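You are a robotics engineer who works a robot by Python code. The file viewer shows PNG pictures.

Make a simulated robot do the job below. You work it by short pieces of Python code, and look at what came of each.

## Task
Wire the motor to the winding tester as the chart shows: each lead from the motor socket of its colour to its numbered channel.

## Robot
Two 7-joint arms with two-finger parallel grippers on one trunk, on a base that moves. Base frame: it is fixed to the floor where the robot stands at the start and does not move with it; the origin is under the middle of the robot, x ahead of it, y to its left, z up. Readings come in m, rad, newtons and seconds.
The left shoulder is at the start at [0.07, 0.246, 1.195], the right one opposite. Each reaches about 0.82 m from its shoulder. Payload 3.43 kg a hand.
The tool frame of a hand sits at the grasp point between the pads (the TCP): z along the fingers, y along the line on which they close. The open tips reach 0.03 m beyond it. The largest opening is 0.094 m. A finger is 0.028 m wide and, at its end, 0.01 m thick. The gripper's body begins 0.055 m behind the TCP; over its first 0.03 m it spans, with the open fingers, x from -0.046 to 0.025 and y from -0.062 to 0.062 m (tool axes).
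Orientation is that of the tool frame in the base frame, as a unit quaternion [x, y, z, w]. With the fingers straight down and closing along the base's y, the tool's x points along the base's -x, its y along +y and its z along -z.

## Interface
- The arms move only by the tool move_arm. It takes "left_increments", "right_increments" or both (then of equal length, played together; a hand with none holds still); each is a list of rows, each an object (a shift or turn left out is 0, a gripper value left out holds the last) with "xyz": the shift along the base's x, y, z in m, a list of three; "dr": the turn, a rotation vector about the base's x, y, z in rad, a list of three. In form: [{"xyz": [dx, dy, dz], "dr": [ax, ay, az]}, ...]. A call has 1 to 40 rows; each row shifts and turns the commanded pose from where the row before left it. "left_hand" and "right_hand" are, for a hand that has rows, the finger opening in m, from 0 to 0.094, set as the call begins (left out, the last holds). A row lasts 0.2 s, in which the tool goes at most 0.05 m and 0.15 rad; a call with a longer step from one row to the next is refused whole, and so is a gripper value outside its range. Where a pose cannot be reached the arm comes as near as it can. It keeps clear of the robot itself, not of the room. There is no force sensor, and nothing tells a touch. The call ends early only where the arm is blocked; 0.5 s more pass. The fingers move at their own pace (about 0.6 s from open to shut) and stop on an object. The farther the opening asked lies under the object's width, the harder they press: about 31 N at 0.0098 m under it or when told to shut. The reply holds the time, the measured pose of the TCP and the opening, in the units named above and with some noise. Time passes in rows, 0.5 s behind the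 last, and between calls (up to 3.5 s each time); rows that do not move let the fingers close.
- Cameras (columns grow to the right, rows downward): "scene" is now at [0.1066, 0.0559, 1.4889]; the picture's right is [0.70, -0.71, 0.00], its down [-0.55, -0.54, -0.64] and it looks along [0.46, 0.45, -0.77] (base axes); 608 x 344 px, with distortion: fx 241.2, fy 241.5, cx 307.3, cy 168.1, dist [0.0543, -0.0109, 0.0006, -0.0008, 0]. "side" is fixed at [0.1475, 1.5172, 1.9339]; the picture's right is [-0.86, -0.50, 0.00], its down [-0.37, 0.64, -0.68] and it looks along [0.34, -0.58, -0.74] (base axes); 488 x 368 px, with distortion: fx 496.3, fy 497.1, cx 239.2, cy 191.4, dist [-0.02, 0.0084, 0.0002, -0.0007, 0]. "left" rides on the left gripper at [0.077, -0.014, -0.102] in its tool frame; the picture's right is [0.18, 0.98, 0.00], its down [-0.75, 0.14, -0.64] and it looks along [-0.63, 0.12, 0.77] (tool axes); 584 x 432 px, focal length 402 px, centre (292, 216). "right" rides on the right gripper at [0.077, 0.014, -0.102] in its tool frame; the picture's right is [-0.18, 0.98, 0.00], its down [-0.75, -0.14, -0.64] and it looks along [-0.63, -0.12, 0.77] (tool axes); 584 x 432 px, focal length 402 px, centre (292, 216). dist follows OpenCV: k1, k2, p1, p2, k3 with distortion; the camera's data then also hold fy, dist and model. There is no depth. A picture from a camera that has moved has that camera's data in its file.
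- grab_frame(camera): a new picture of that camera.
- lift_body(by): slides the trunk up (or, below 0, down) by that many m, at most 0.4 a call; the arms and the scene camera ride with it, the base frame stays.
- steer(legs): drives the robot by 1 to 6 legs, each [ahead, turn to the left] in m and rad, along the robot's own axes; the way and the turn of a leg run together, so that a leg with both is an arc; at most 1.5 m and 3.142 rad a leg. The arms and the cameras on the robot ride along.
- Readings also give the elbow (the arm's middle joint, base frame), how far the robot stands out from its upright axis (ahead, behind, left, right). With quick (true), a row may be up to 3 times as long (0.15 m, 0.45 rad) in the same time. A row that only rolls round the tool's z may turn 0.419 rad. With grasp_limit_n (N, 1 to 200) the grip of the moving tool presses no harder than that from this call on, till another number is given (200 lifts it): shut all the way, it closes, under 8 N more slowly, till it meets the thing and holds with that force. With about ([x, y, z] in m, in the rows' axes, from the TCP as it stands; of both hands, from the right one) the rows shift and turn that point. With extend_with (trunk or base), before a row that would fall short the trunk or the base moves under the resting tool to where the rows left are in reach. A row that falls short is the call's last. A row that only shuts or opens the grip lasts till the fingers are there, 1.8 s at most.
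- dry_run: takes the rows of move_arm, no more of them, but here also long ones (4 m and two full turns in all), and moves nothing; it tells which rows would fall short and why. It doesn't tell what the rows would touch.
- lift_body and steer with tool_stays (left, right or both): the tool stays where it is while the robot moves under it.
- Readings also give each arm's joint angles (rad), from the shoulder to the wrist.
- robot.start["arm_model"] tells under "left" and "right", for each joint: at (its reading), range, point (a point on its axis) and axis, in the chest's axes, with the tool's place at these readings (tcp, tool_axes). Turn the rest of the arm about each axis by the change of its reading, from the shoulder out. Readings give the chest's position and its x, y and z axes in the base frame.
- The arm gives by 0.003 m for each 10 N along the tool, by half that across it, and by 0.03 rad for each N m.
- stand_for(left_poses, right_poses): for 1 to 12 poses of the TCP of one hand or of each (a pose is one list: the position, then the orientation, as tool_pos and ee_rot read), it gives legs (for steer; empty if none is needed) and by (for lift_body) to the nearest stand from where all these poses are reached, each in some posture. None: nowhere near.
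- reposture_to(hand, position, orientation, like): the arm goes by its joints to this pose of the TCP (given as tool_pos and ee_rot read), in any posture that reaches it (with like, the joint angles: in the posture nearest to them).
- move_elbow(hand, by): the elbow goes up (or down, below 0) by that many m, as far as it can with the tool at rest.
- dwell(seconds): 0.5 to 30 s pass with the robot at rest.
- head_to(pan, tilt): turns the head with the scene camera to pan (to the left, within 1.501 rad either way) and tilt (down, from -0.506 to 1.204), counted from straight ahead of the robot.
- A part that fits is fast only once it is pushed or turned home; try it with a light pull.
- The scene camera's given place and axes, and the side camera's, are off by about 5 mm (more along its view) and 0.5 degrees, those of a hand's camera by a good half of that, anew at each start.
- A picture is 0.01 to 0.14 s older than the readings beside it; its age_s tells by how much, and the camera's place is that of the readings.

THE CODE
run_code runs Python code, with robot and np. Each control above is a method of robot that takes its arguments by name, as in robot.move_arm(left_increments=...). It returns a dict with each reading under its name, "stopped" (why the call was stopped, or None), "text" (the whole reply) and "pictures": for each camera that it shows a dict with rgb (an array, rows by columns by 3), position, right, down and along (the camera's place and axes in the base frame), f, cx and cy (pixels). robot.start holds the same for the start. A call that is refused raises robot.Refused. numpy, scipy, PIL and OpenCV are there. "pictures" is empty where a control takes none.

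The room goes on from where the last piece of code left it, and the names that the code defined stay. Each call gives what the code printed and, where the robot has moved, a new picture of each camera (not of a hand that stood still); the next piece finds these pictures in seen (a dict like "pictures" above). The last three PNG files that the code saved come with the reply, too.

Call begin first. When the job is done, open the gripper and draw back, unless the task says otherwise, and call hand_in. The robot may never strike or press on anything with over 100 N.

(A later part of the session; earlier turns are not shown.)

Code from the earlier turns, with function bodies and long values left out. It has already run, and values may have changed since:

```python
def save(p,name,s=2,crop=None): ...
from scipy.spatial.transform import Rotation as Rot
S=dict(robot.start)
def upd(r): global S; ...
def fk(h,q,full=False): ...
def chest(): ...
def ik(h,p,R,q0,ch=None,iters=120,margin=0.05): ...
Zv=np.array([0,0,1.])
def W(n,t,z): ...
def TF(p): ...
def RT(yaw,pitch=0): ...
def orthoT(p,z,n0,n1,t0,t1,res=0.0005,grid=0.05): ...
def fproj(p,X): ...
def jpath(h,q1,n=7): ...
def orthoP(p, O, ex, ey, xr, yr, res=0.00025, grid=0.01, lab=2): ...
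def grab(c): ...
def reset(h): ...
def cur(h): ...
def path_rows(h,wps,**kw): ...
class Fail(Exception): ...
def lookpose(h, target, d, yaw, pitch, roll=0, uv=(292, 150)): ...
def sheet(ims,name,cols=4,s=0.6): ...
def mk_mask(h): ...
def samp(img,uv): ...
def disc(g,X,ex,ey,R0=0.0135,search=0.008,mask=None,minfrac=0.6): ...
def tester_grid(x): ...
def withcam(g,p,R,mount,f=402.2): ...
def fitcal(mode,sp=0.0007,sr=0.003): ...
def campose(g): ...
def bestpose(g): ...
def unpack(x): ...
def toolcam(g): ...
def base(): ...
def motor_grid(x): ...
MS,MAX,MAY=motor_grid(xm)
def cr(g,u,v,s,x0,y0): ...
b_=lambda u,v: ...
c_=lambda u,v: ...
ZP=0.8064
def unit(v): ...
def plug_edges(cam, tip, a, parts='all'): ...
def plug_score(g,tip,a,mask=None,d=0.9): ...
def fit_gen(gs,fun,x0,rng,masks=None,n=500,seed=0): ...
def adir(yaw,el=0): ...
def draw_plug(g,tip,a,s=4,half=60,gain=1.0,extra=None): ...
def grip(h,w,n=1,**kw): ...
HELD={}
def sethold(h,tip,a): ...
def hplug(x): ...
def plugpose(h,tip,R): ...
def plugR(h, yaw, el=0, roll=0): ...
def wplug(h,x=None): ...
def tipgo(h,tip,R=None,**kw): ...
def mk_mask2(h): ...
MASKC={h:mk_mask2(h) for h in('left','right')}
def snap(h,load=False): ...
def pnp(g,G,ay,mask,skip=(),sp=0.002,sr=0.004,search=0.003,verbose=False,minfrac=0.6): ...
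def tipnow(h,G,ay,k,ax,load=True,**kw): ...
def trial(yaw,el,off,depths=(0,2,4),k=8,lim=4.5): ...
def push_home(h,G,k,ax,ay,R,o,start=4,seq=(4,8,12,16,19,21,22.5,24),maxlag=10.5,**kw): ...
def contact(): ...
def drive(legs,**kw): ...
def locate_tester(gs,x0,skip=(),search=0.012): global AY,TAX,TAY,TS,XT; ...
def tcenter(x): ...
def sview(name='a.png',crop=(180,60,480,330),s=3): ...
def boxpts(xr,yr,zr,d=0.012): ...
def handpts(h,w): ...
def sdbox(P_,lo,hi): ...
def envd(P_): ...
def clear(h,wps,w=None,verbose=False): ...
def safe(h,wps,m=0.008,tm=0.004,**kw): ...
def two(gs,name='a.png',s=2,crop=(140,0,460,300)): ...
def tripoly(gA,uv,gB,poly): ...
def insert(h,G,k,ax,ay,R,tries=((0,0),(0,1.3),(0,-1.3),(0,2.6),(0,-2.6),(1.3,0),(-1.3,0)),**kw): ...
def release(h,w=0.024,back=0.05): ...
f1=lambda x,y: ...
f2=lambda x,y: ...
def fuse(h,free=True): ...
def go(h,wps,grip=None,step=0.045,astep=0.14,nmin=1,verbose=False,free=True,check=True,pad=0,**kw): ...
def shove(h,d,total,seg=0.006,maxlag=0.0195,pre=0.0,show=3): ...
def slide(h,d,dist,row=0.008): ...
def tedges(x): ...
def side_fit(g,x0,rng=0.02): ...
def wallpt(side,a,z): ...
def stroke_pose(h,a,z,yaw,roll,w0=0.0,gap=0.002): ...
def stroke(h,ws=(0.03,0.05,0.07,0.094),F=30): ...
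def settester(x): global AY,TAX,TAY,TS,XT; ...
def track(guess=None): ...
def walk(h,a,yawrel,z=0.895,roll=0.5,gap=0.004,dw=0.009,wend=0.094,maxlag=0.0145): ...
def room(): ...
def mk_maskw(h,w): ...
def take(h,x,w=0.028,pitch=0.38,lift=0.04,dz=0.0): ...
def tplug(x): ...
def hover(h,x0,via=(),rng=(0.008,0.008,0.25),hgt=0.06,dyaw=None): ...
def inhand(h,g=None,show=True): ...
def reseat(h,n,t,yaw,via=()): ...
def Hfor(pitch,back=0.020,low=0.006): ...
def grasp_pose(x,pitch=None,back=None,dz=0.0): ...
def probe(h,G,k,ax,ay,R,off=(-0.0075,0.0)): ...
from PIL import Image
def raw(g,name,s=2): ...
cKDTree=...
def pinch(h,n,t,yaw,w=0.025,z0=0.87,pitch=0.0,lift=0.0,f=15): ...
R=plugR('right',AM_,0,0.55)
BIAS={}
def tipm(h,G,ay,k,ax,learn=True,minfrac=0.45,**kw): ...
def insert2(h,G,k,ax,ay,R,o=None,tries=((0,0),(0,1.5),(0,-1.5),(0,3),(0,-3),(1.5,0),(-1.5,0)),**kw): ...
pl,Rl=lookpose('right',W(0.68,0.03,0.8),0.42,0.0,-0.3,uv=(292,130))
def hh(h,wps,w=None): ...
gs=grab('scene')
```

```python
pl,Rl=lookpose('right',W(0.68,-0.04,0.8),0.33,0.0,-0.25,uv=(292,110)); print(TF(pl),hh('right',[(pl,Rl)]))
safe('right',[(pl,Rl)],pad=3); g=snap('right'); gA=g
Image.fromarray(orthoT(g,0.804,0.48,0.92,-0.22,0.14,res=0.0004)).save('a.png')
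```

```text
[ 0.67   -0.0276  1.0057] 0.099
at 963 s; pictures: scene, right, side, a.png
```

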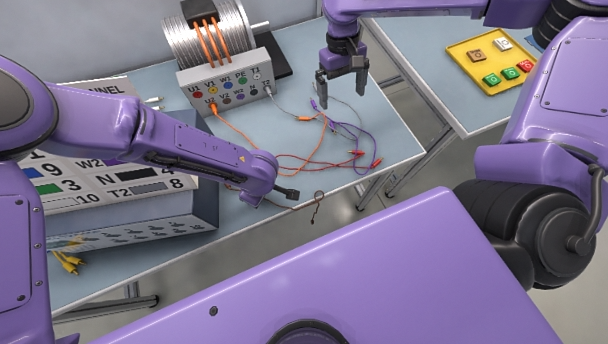

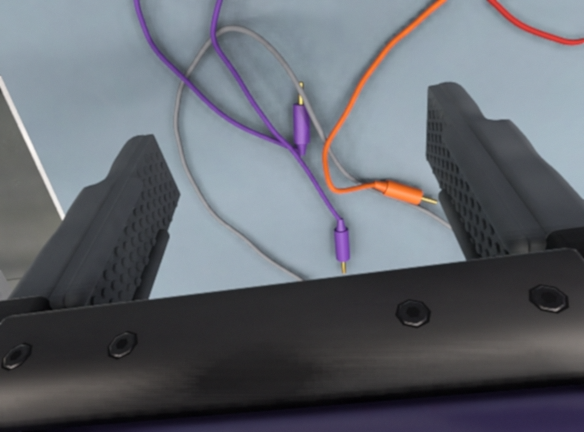

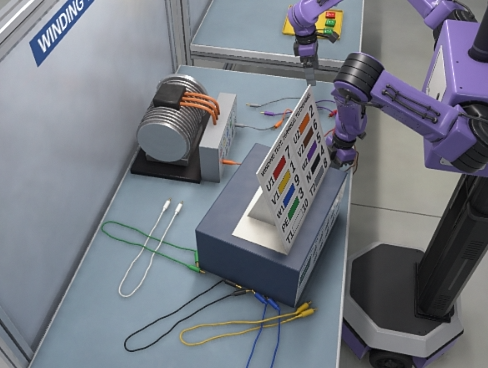

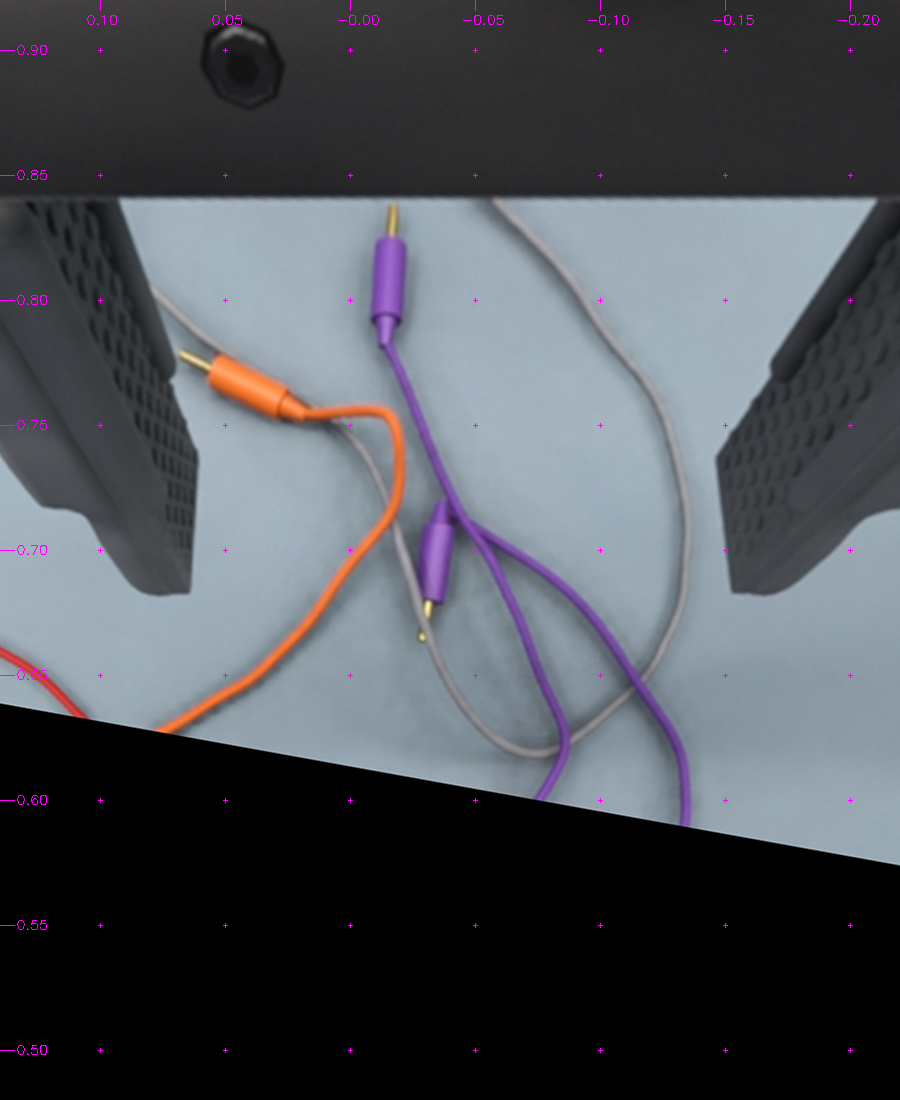

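```python
def fp(n,t,z,yaw,pitch):
    R=RT(yaw,pitch); return W(n,t,z)-R.apply([0.014*np.sign(pitch),0,0.03]),R
wp=[fp(0.560,0.245,0.85,0.55,0.3),fp(0.62,0.235,0.87,0.35,0.4)]
print(clear('left',wp),hh('left',wp))
safe('left',wp,step=0.02,pad=2,free=False); print(TF(np.array(S['left_elbow'])),S['left_joint angles'],S['left_grip_width'])
```

```text
{'table': 0.021, 'arm-chart': 0.034} 0.153
[0.5339 0.4305 1.334 ] [2.14, -0.129, 0.792, 1.929, -1.318, -1.028, 2.581] 0.0032
at 965 s; pictures: scene, left, side
```

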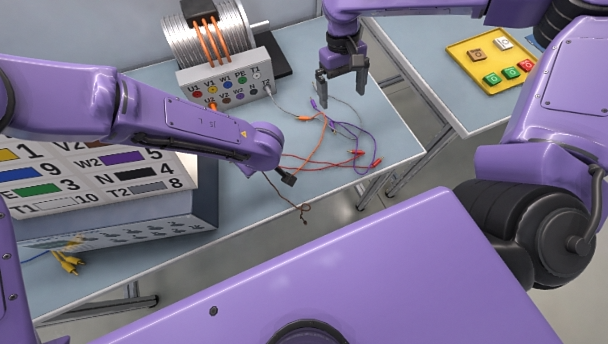

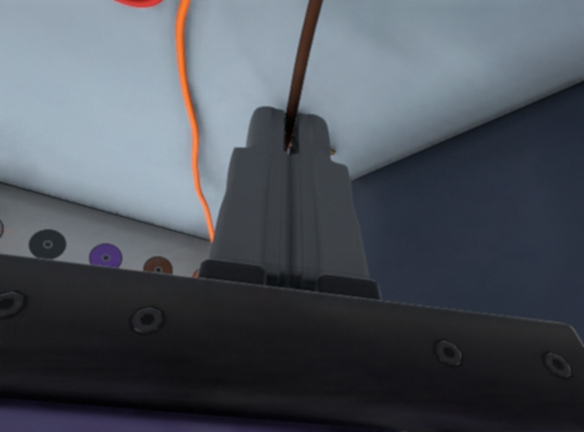

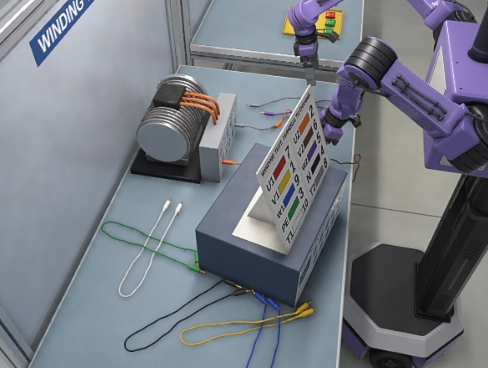

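```python
pl,Rl=lookpose('right',W(0.68,0.26,0.84),0.33,1.5,0.4,uv=(292,130)); print(TF(pl),hh('right',[(pl,Rl)]))
safe('right',[(pl,Rl)],pad=3); g=snap('right'); save(g,'a.png',2)
gs=grab('scene'); save(gs,'b.png',5,crop=(200,100,400,260))
```

```text
[0.655  0.1192 0.9861] 0.028
at 972 s; pictures: scene, right, side, a.png, b.png
```

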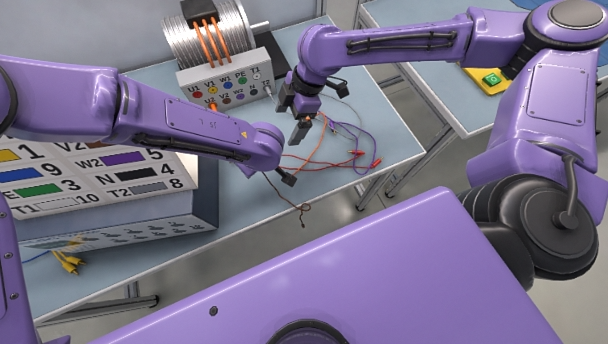

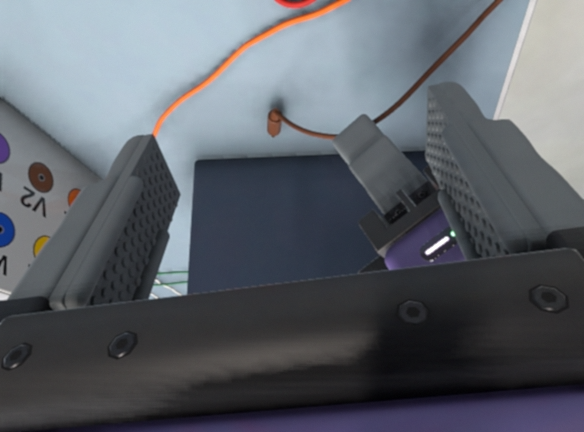

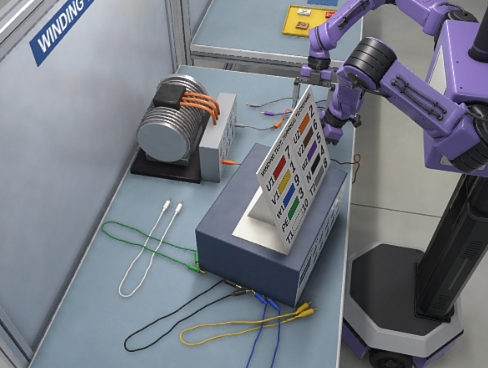

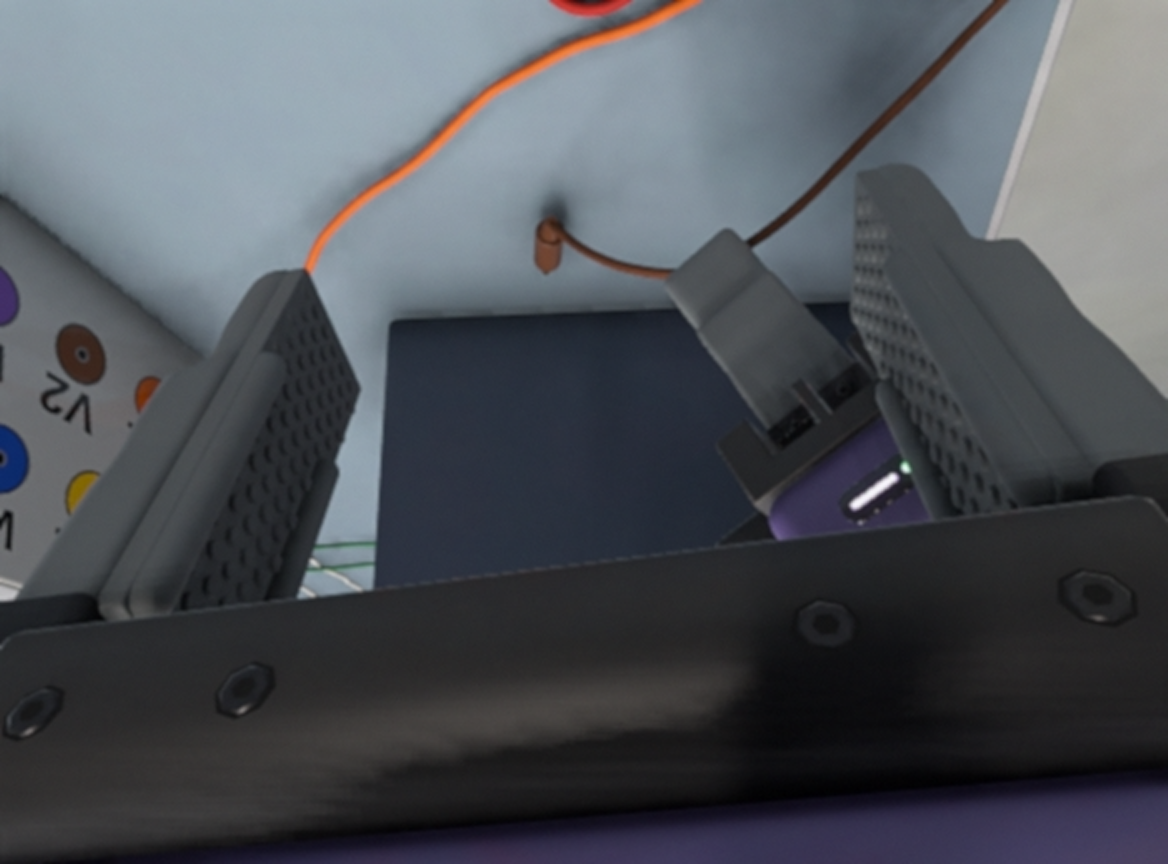

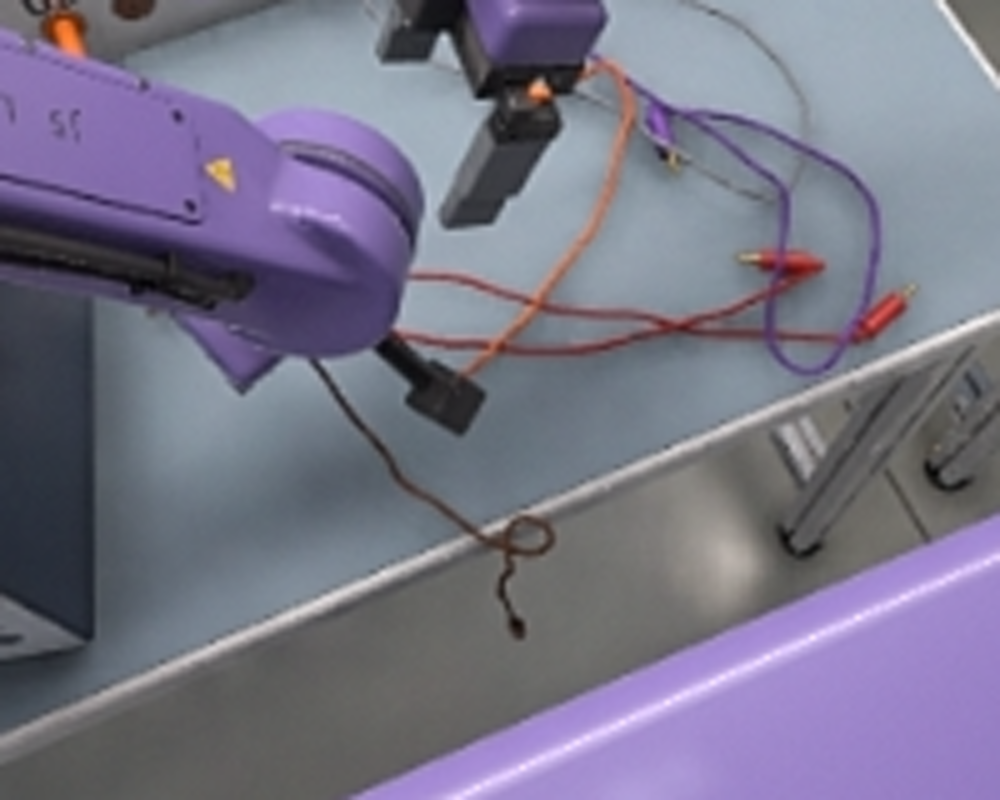

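```python
safe('right',[(cur('right')[0]+W(0.02,-0.05,0.0),None)])
wp=[fp(0.63,0.225,0.91,0.3,0.45),fp(0.675,0.235,0.91,0.25,0.6),fp(0.675,0.235,0.885,0.25,0.6),fp(0.655,0.232,0.84,0.25,0.5),fp(0.63,0.23,0.8015,0.3,0.35)]
print(clear('left',wp),hh('left',wp))
safe('left',wp[:2],step=0.02,pad=6,free=False); g0=snap('right')
safe('left',wp[2:],step=0.012,pad=2,free=False,tm=0.0); print(TF(np.array(S['left_elbow'])),S['left_joint angles'],S['left_grip_width'])
g=snap('right'); sheet([g0,g],'a.png',2,1.2)
Image.fromarray(orthoT(g,ZP,0.55,0.85,0.12,0.40,res=0.0004)).save('b.png')
```

```text
{'table': 0.001, 'arm-chart': 0.012} 0.073
[0.5527 0.4178 1.2803] [1.936, -0.176, 0.698, 1.775, -1.452, -0.939, 2.522] 0.0032
at 982 s; pictures: scene, right, left, side, a.png, b.png
```

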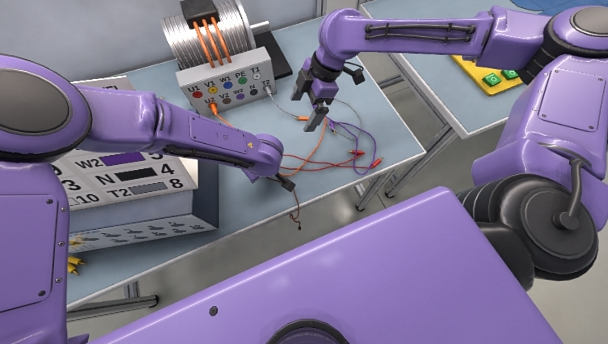

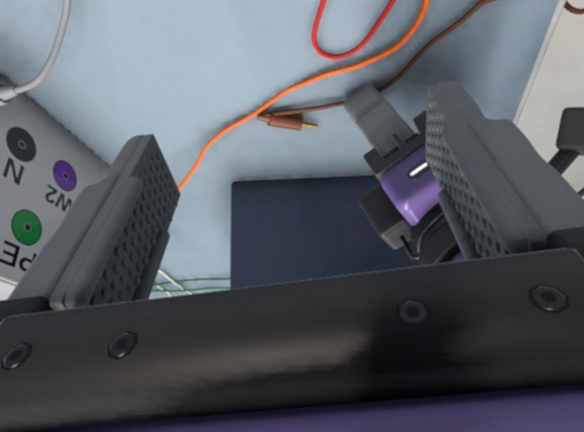

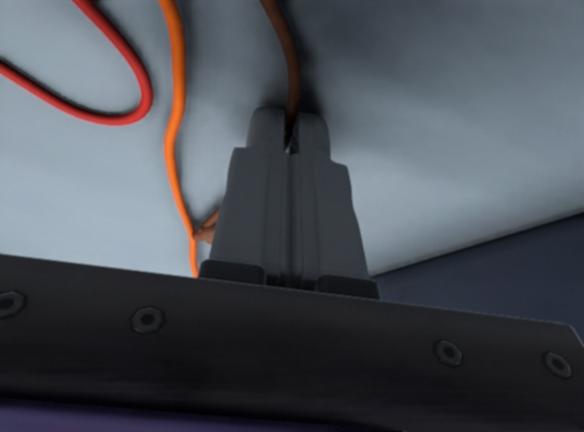

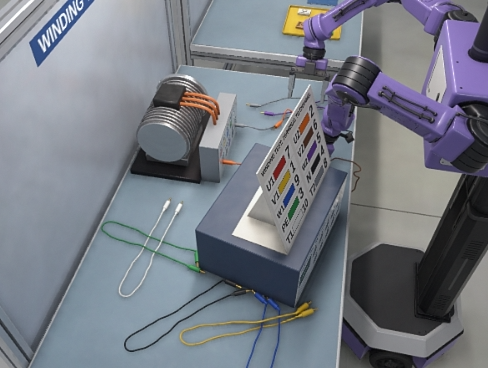

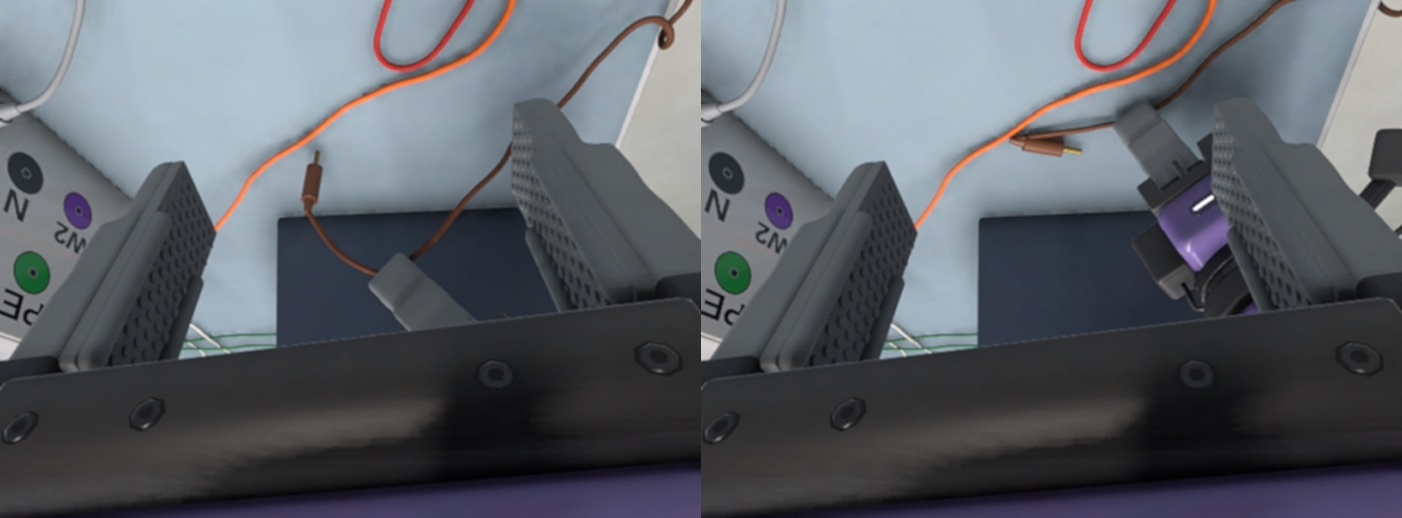

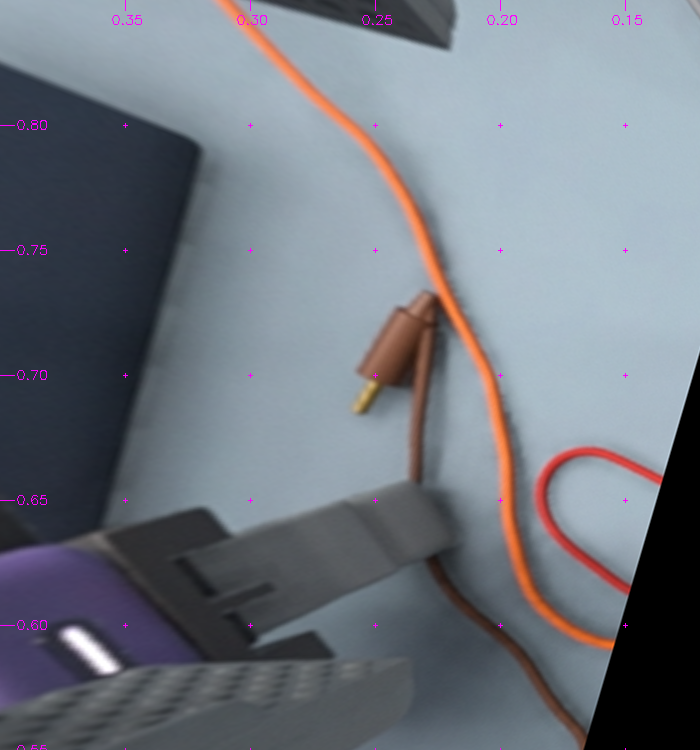

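```python
wp=[fp(0.61,0.226,0.803,0.1,0.3),fp(0.588,0.222,0.8015,0.1,0.3)]
print(clear('left',wp),hh('left',wp))
safe('left',wp,step=0.008,pad=2,free=False,tm=0.0); print(TF(np.array(S['left_elbow'])),S['left_joint angles'],S['left_grip_width'])
g=snap('right'); Image.fromarray(orthoT(g,ZP,0.48,0.80,0.08,0.40,res=0.0004)).save('b.png')
```

```text
{'table': 0.001, 'arm-chart': 0.011} 0.084
[0.5533 0.4225 1.2837] [1.948, -0.155, 0.738, 1.888, -1.538, -0.908, 2.438] 0.0032
at 988 s; pictures: scene, left, side, b.png
```

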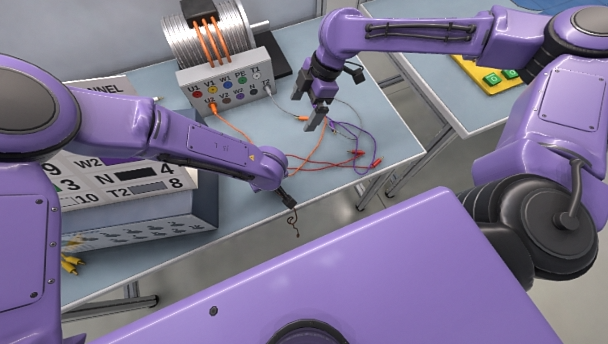

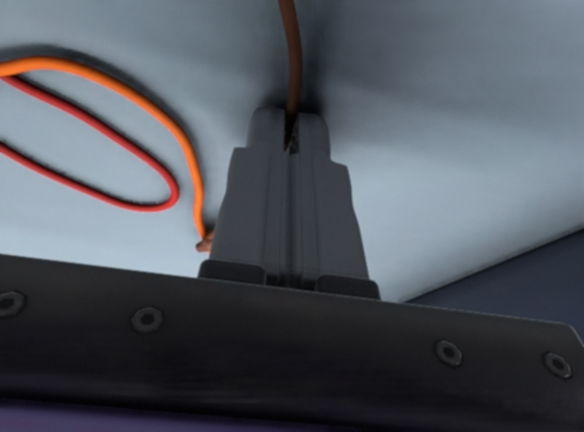

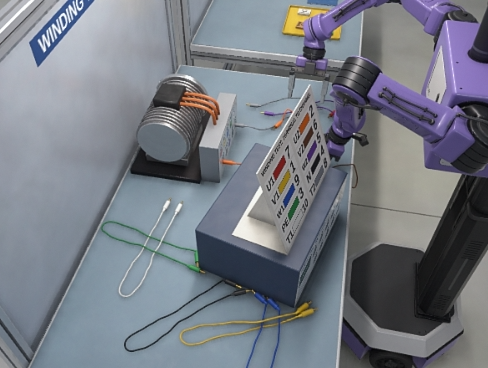

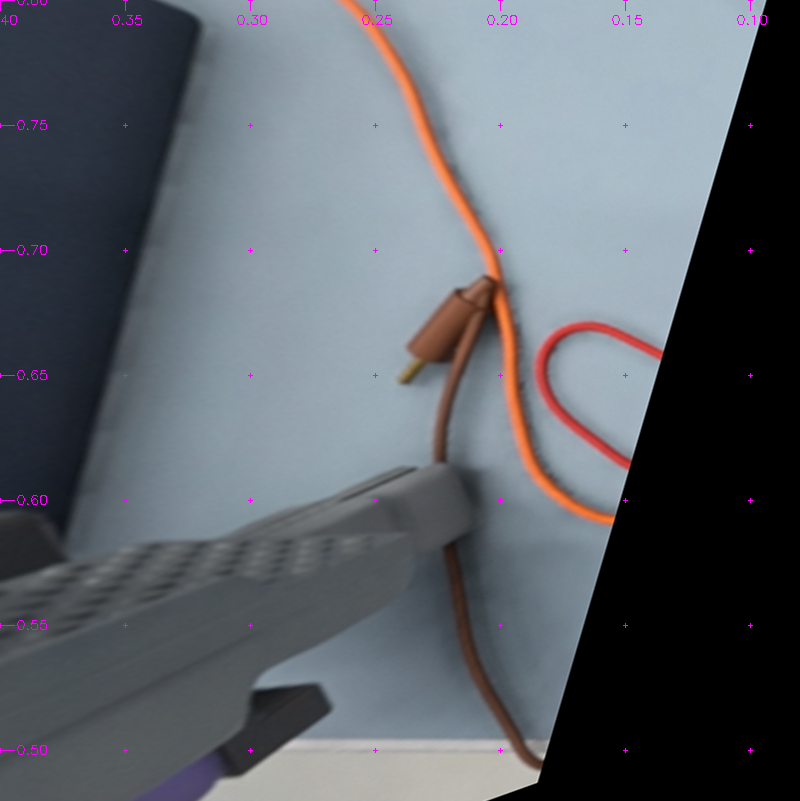

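```python
wp=[fp(0.60,0.228,0.88,0.3,0.4),fp(0.64,0.235,0.915,0.35,0.5),fp(0.69,0.25,0.915,0.35,0.65)]
print(clear('left',wp),hh('left',wp))
safe('left',wp,step=0.02,pad=8,free=False,tm=0); g0=snap('right')
safe('left',[fp(0.69,0.25,0.888,0.35,0.65)],step=0.01,pad=1,free=False); g1=snap('right')
safe('left',[fp(0.655,0.24,0.878,0.35,0.55)],step=0.01,pad=1,free=False); g2=snap('right')
sheet([g0,g1,g2],'a.png',2,1.2); print(TF(np.array(S['left_elbow'])))
```

```text
{'table': 0.021, 'arm-chart': 0.03} 0.079
[0.526  0.4152 1.3391]
at 997 s; pictures: scene, left, side, a.png
```

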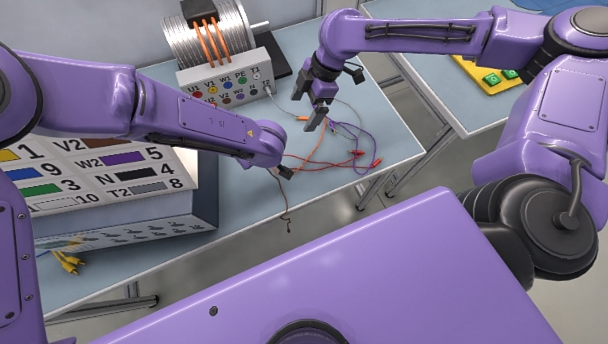

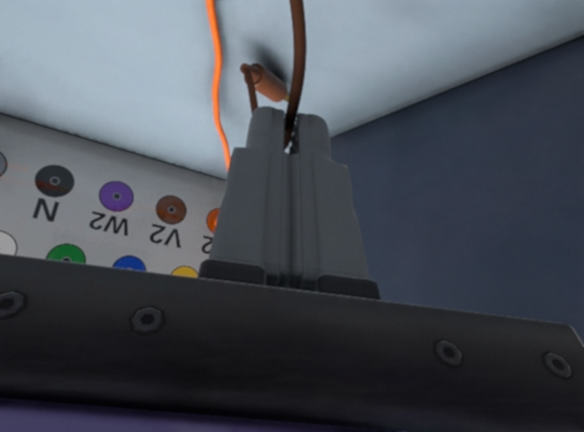

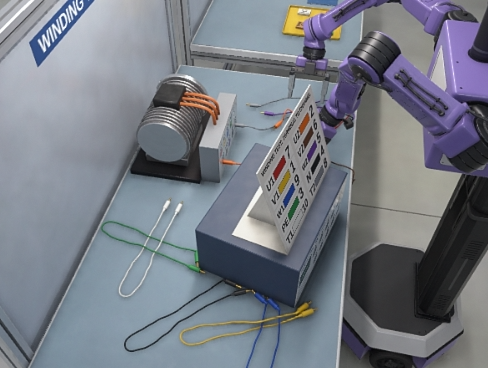

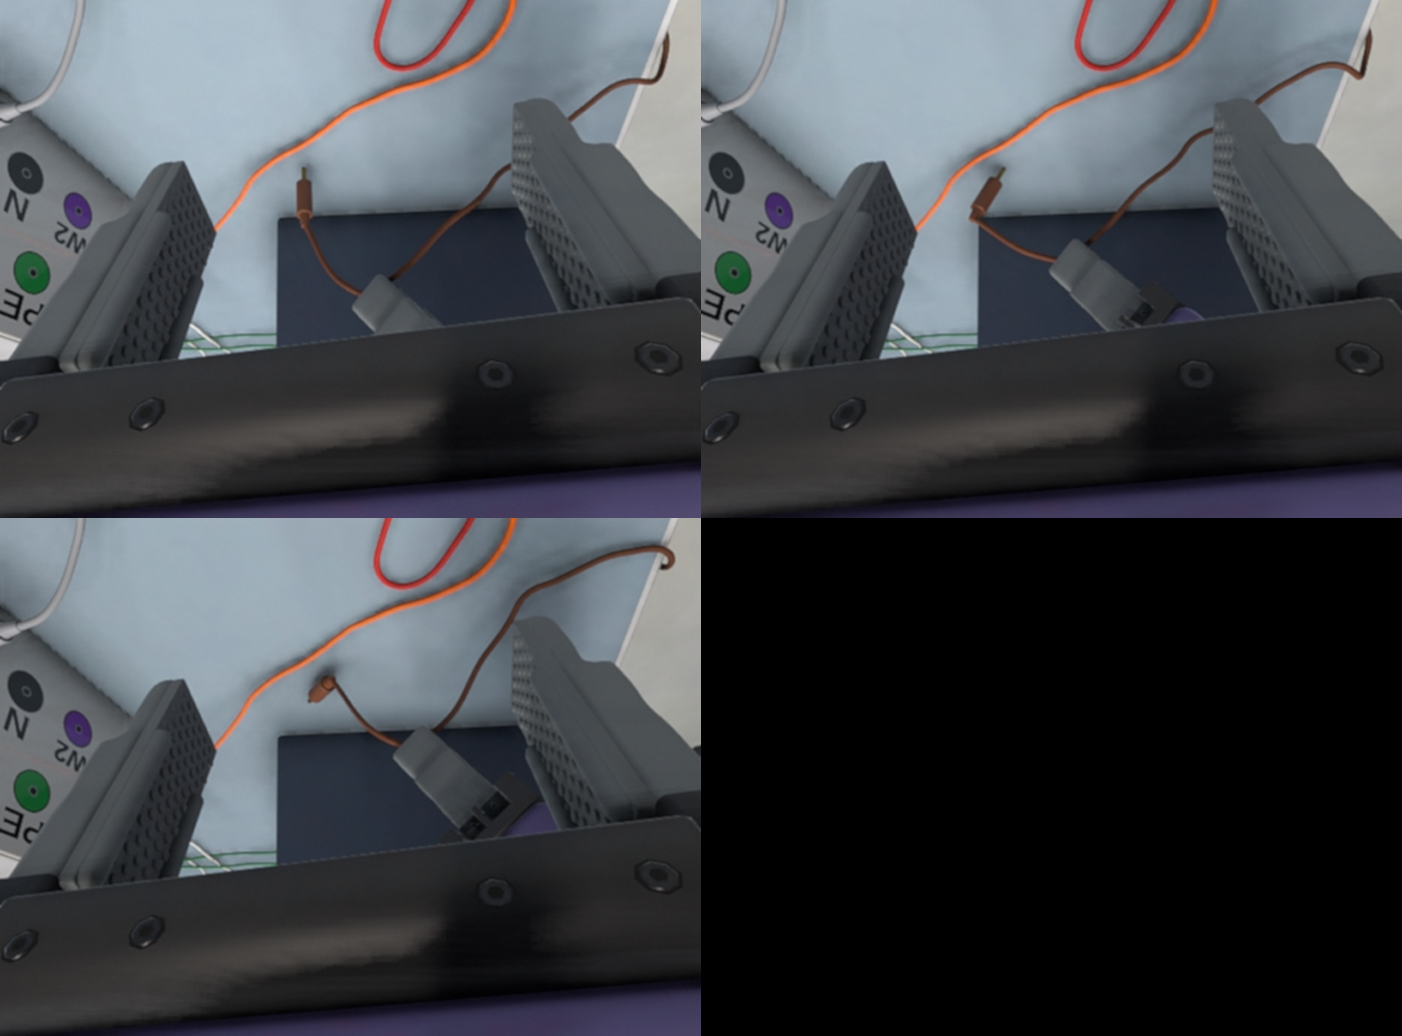

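```python
safe('left',[fp(0.63,0.236,0.85,0.35,0.45),fp(0.615,0.234,0.8015,0.35,0.33)],step=0.01,pad=1,free=False,tm=0)
g=snap('right'); Image.fromarray(orthoT(g,ZP,0.48,0.80,0.08,0.40,res=0.0004)).save('b.png')
```

```text
at 1003 s; pictures: scene, left, side, b.png
```

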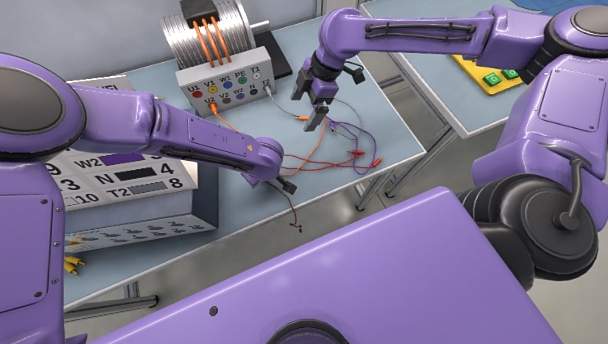

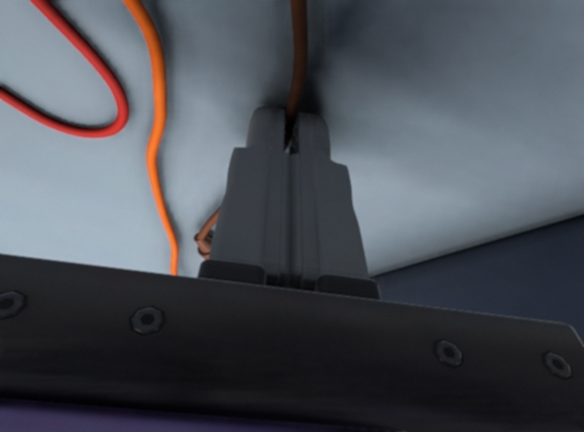

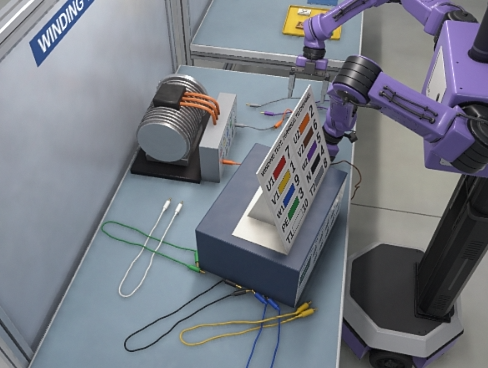

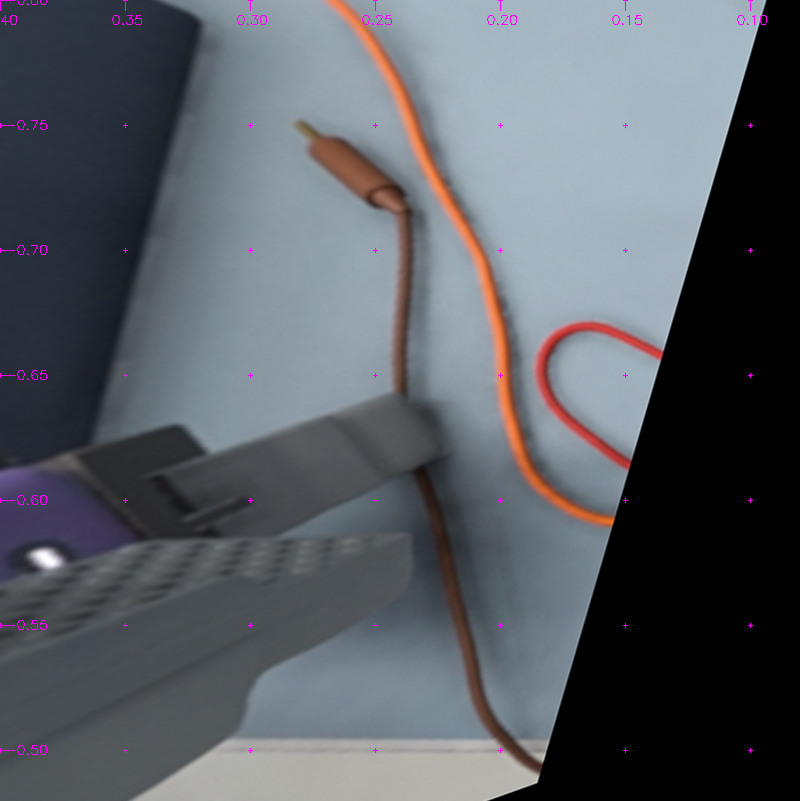

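```python
x0=np.array([0.733,0.258,0.9])
p,R=grasp_pose(x0); print(hh('right',[(p+0.08*Zv,R),(p,R)],0.03),clear('right',[(p+0.08*Zv,R),(p,R)],0.03))
print(clear('left',[fp(0.612,0.234,0.8015,0.35,0.6)]))
print(grip('left',0.009,2,grasp_limit_n=200)); upd(robot.dwell(seconds=1.0))
g=snap('right'); Image.fromarray(orthoT(g,ZP,0.48,0.80,0.08,0.40,res=0.0004)).save('b.png')
```

```text
0.005 {'table': -0.0}
{'table': 0.001, 'arm-chart': 0.033}
0.0081
at 1009 s; pictures: scene, left, side, b.png
```

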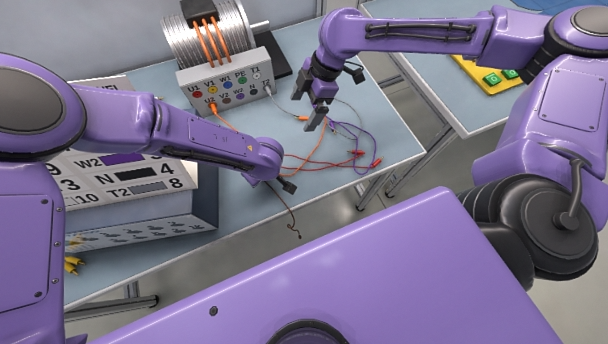

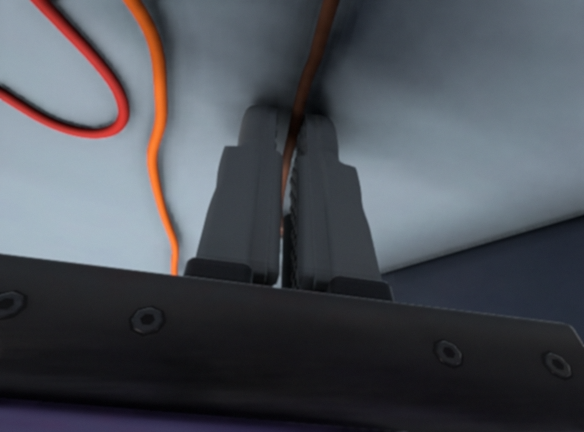

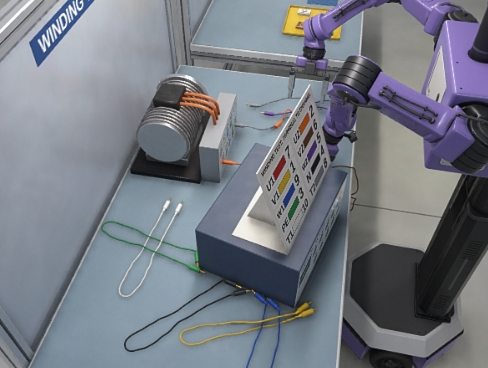

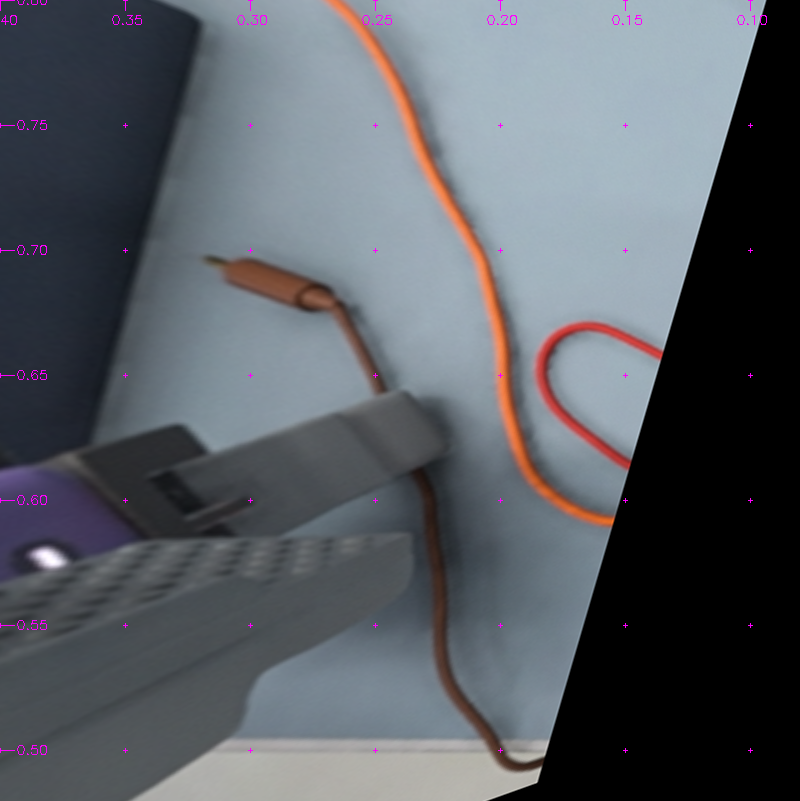

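```python
wp=[fp(0.613,0.233,0.8008,0.35,0.55),fp(0.611,0.232,0.8008,0.35,0.72)]
print(clear('left',wp))
go('left',wp,astep=0.08,pad=1,free=False); print(grip('left',0.0,2,grasp_limit_n=15))
g=snap('right'); Image.fromarray(orthoT(g,ZP,0.55,0.80,0.15,0.40,res=0.0003)).save('b.png')
x0,s_=fit_gen([g],tplug,[0.687,0.29,1.25],[0.015,0.015,0.3],n=800); print(x0,s_)
p,R=grasp_pose(x0); print(hh('right',[(p+0.08*Zv,R),(p,R)],0.03),clear('right',[(p+0.08*Zv,R),(p,R)],0.03))
```

```text
{'table': 0.0, 'arm-chart': 0.03}
0.0027
[0.6692 0.2732 1.5333] 8.79881250059317
0.012 {'table': -0.0}
at 1015 s; pictures: scene, left, side, b.png
```

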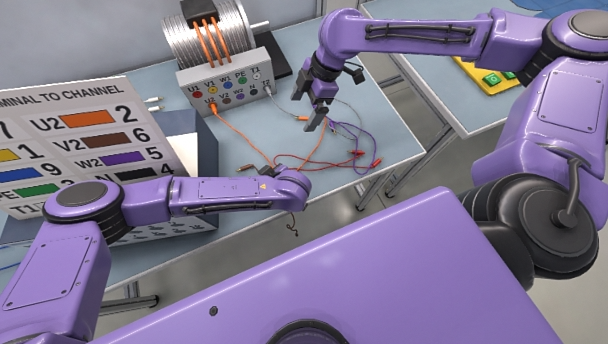

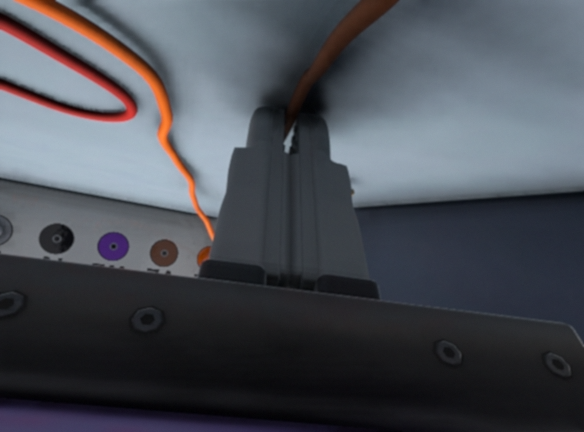

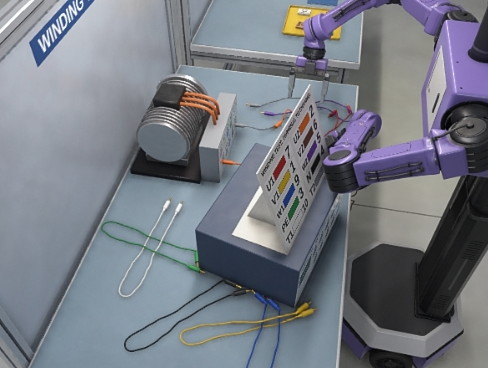

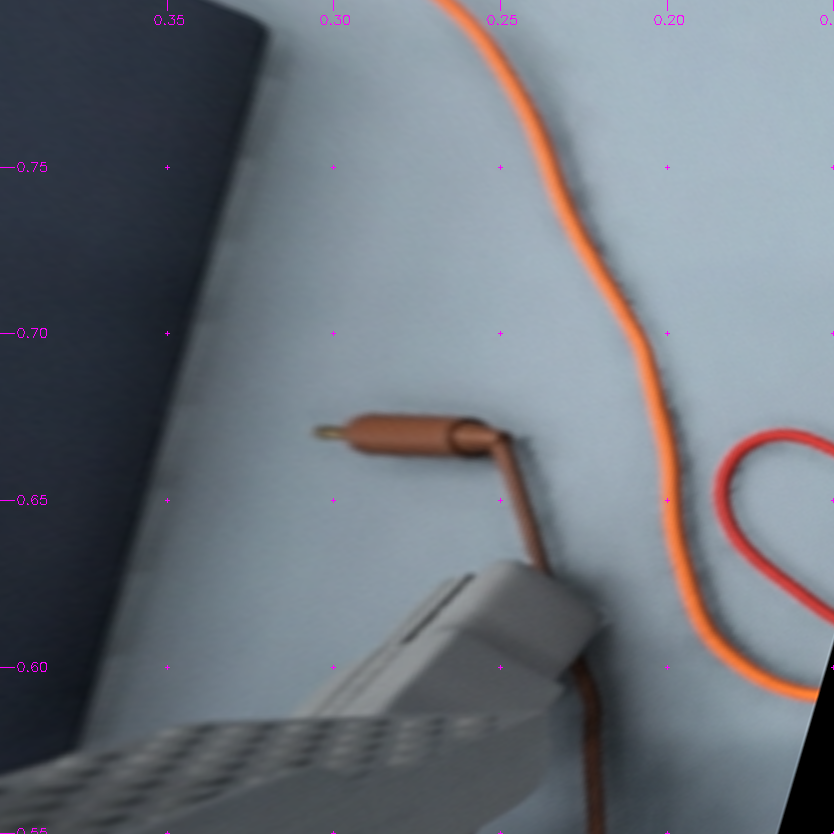

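```python
def armclear(h):
    c,C=chest(); pts=c+fk(h,np.array(S[h+'_joint angles']),True)[2]@C.T; s_=np.linspace(0,1,12)[:,None]
    return {k:round(float(v.min()-0.06),3) for k,v in envd(np.vstack([pts[3]+(pts[5]-pts[3])*s_,pts[1]+(pts[3]-pts[1])*s_])).items() if v.min()<0.12}
print(TF(np.array(S['left_elbow'])),armclear('left'))
xx=np.r_[x0[:3],ZP,0]; p,R=grasp_pose(xx); a=adir(xx[2]); c=W(xx[0],xx[1],ZP)
for dy in(0.5,0.7):
    R2=RT(xx[2]+dy,0.2); p2=c+W(0,0,0.085)-adir(xx[2]+dy)*0.02
    wp=[(p2+0.05*Zv,R2),(p2,R2),(p+0.06*Zv-0.012*a,R)]
    print(dy,hh('right',wp,0.06),clear('right',wp,0.06))
```

```text
[0.5474 0.5023 1.073 ] {'tester': 0.009, 'chart': -0.008}
0.5 0.021 {}
0.7 0.021 {}
at 1015 s; pictures: none, as the robot has not moved
```

```python
R2=RT(xx[2]+0.6,0.2); p2=c+W(0,0,0.085)-adir(xx[2]+0.6)*0.02
x5=hover('right',x0,via=[(p2+0.05*Zv,R2)],dyaw=0.6,rng=(0.004,0.004,0.15))
p,R=grasp_pose(x5); print(hh('right',[(p+0.02*Zv,R),(p,R)],0.024))
```

```text
flat [0.6693 0.2726 1.5314] 6.60 free [ 0.6693  0.2714  1.5458  0.8086 -0.0386] 7.20
0.016
at 1023 s; pictures: scene, right, side, a.png
```

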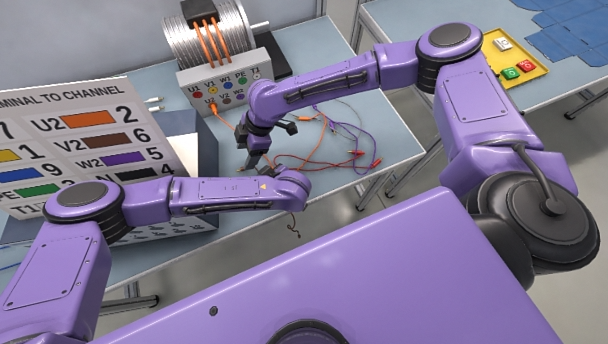

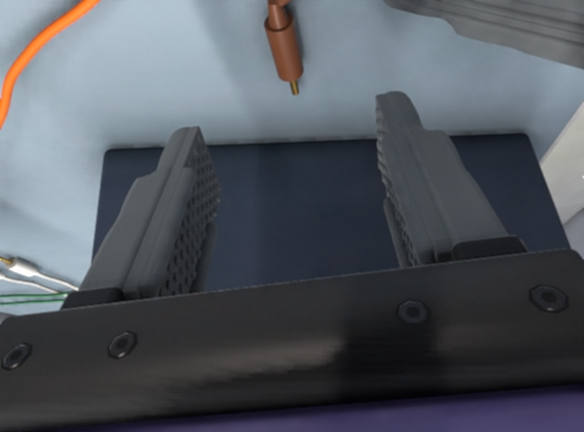

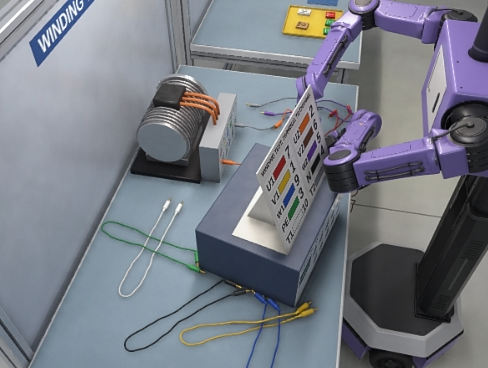

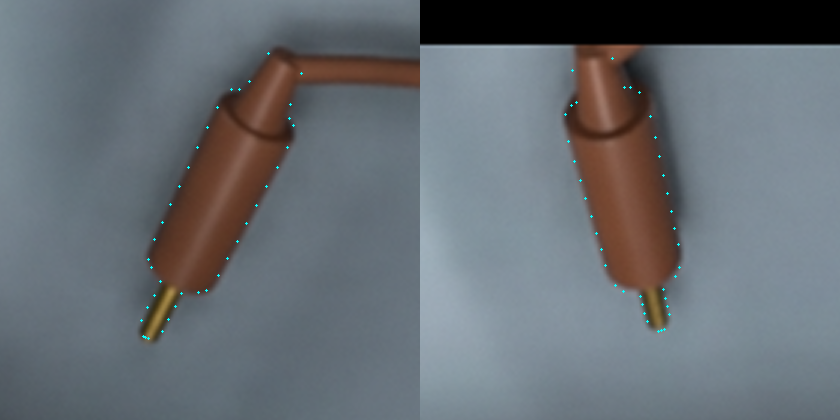

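```python
ok=take('right',x5,w=0.024,lift=0.004); print(ok)
if ok:
    print(grip('left',0.03,2,grasp_limit_n=200))
    p,R=cur('left'); wp=[(p+W(-0.015,0,0.03),R),(W(0.55,0.2,0.95),RT(0.0,0.3))]
    print(clear('left',wp[:1]),clear('left',wp),hh('left',wp))
```

```text
width 0.0112 [-0.0288  0.045   0.47    0.      0.    ]
True
0.0302
{'table': 0.015, 'arm-tester': -0.002, 'arm-chart': -0.001} {'table': 0.015, 'arm-tester': -0.002, 'arm-chart': -0.001} 0.016
at 1027 s; pictures: scene, right, left, side, a.png
```

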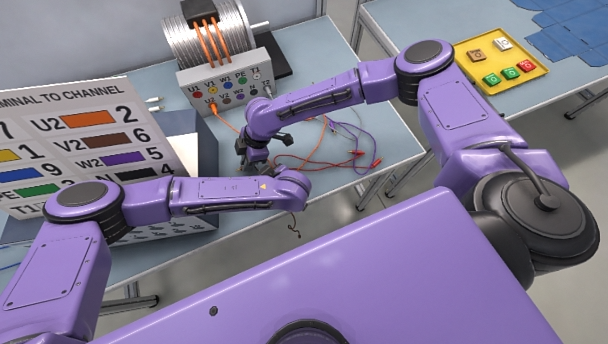

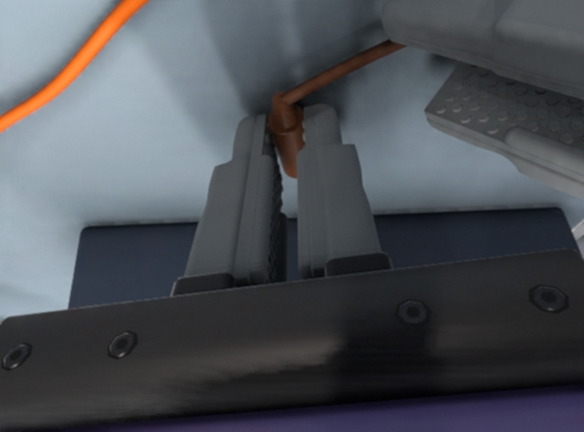

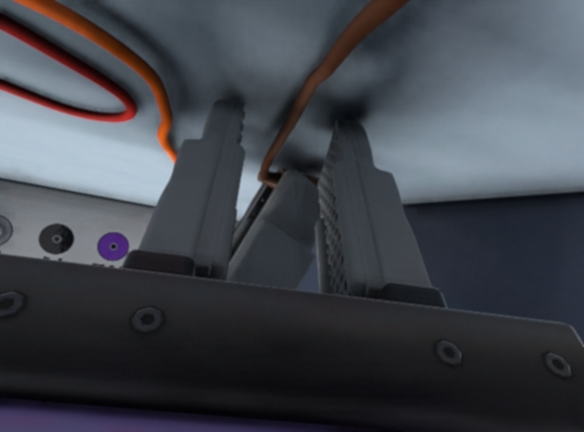

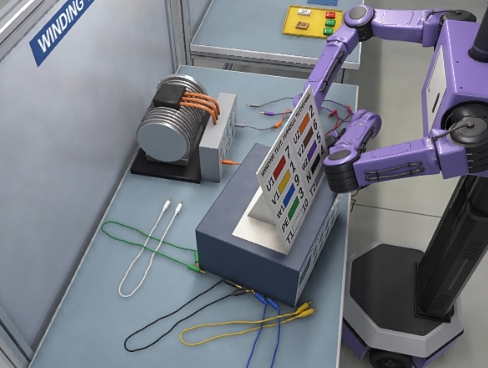

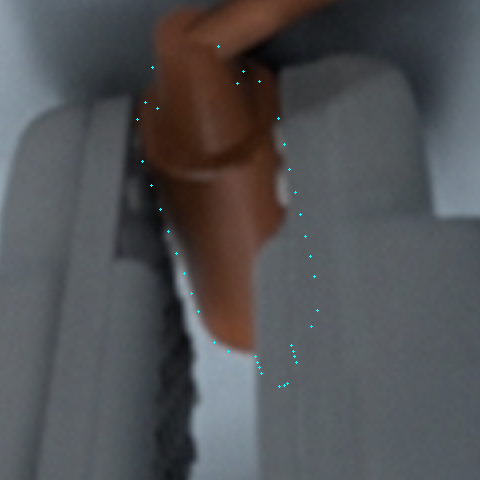

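```python
for i in range(4):
    r=upd(robot.move_elbow(hand='left',by=0.06)); e=TF(np.array(S['left_elbow'])); print(e,armclear('left'),S['left_joint angles'])
    if e[2]>1.2: break
reset('left'); p,R=cur('left'); wp=[(p+W(-0.015,0,0.03),R),(W(0.53,0.17,0.97),RT(-0.3,0.3))]
print(clear('left',wp),hh('left',wp))
```

```text
[0.554  0.4947 1.0891] {'tester': 0.018, 'chart': -0.013} [1.227, 0.124, 1.173, 1.838, -1.852, -2.147, 3.004]
[0.554  0.4947 1.0891] {'tester': 0.018, 'chart': -0.012} [1.227, 0.124, 1.173, 1.838, -1.852, -2.145, 3.004]
[0.554  0.4947 1.0891] {'tester': 0.018, 'chart': -0.012} [1.227, 0.124, 1.173, 1.838, -1.852, -2.145, 3.002]
[0.554  0.4947 1.0891] {'tester': 0.018, 'chart': -0.012} [1.227, 0.124, 1.173, 1.838, -1.852, -2.145, 3.002]
{'table': 0.017, 'arm-tester': -0.002, 'arm-chart': -0.002} 0.016
at 1029 s; pictures: scene, side
```

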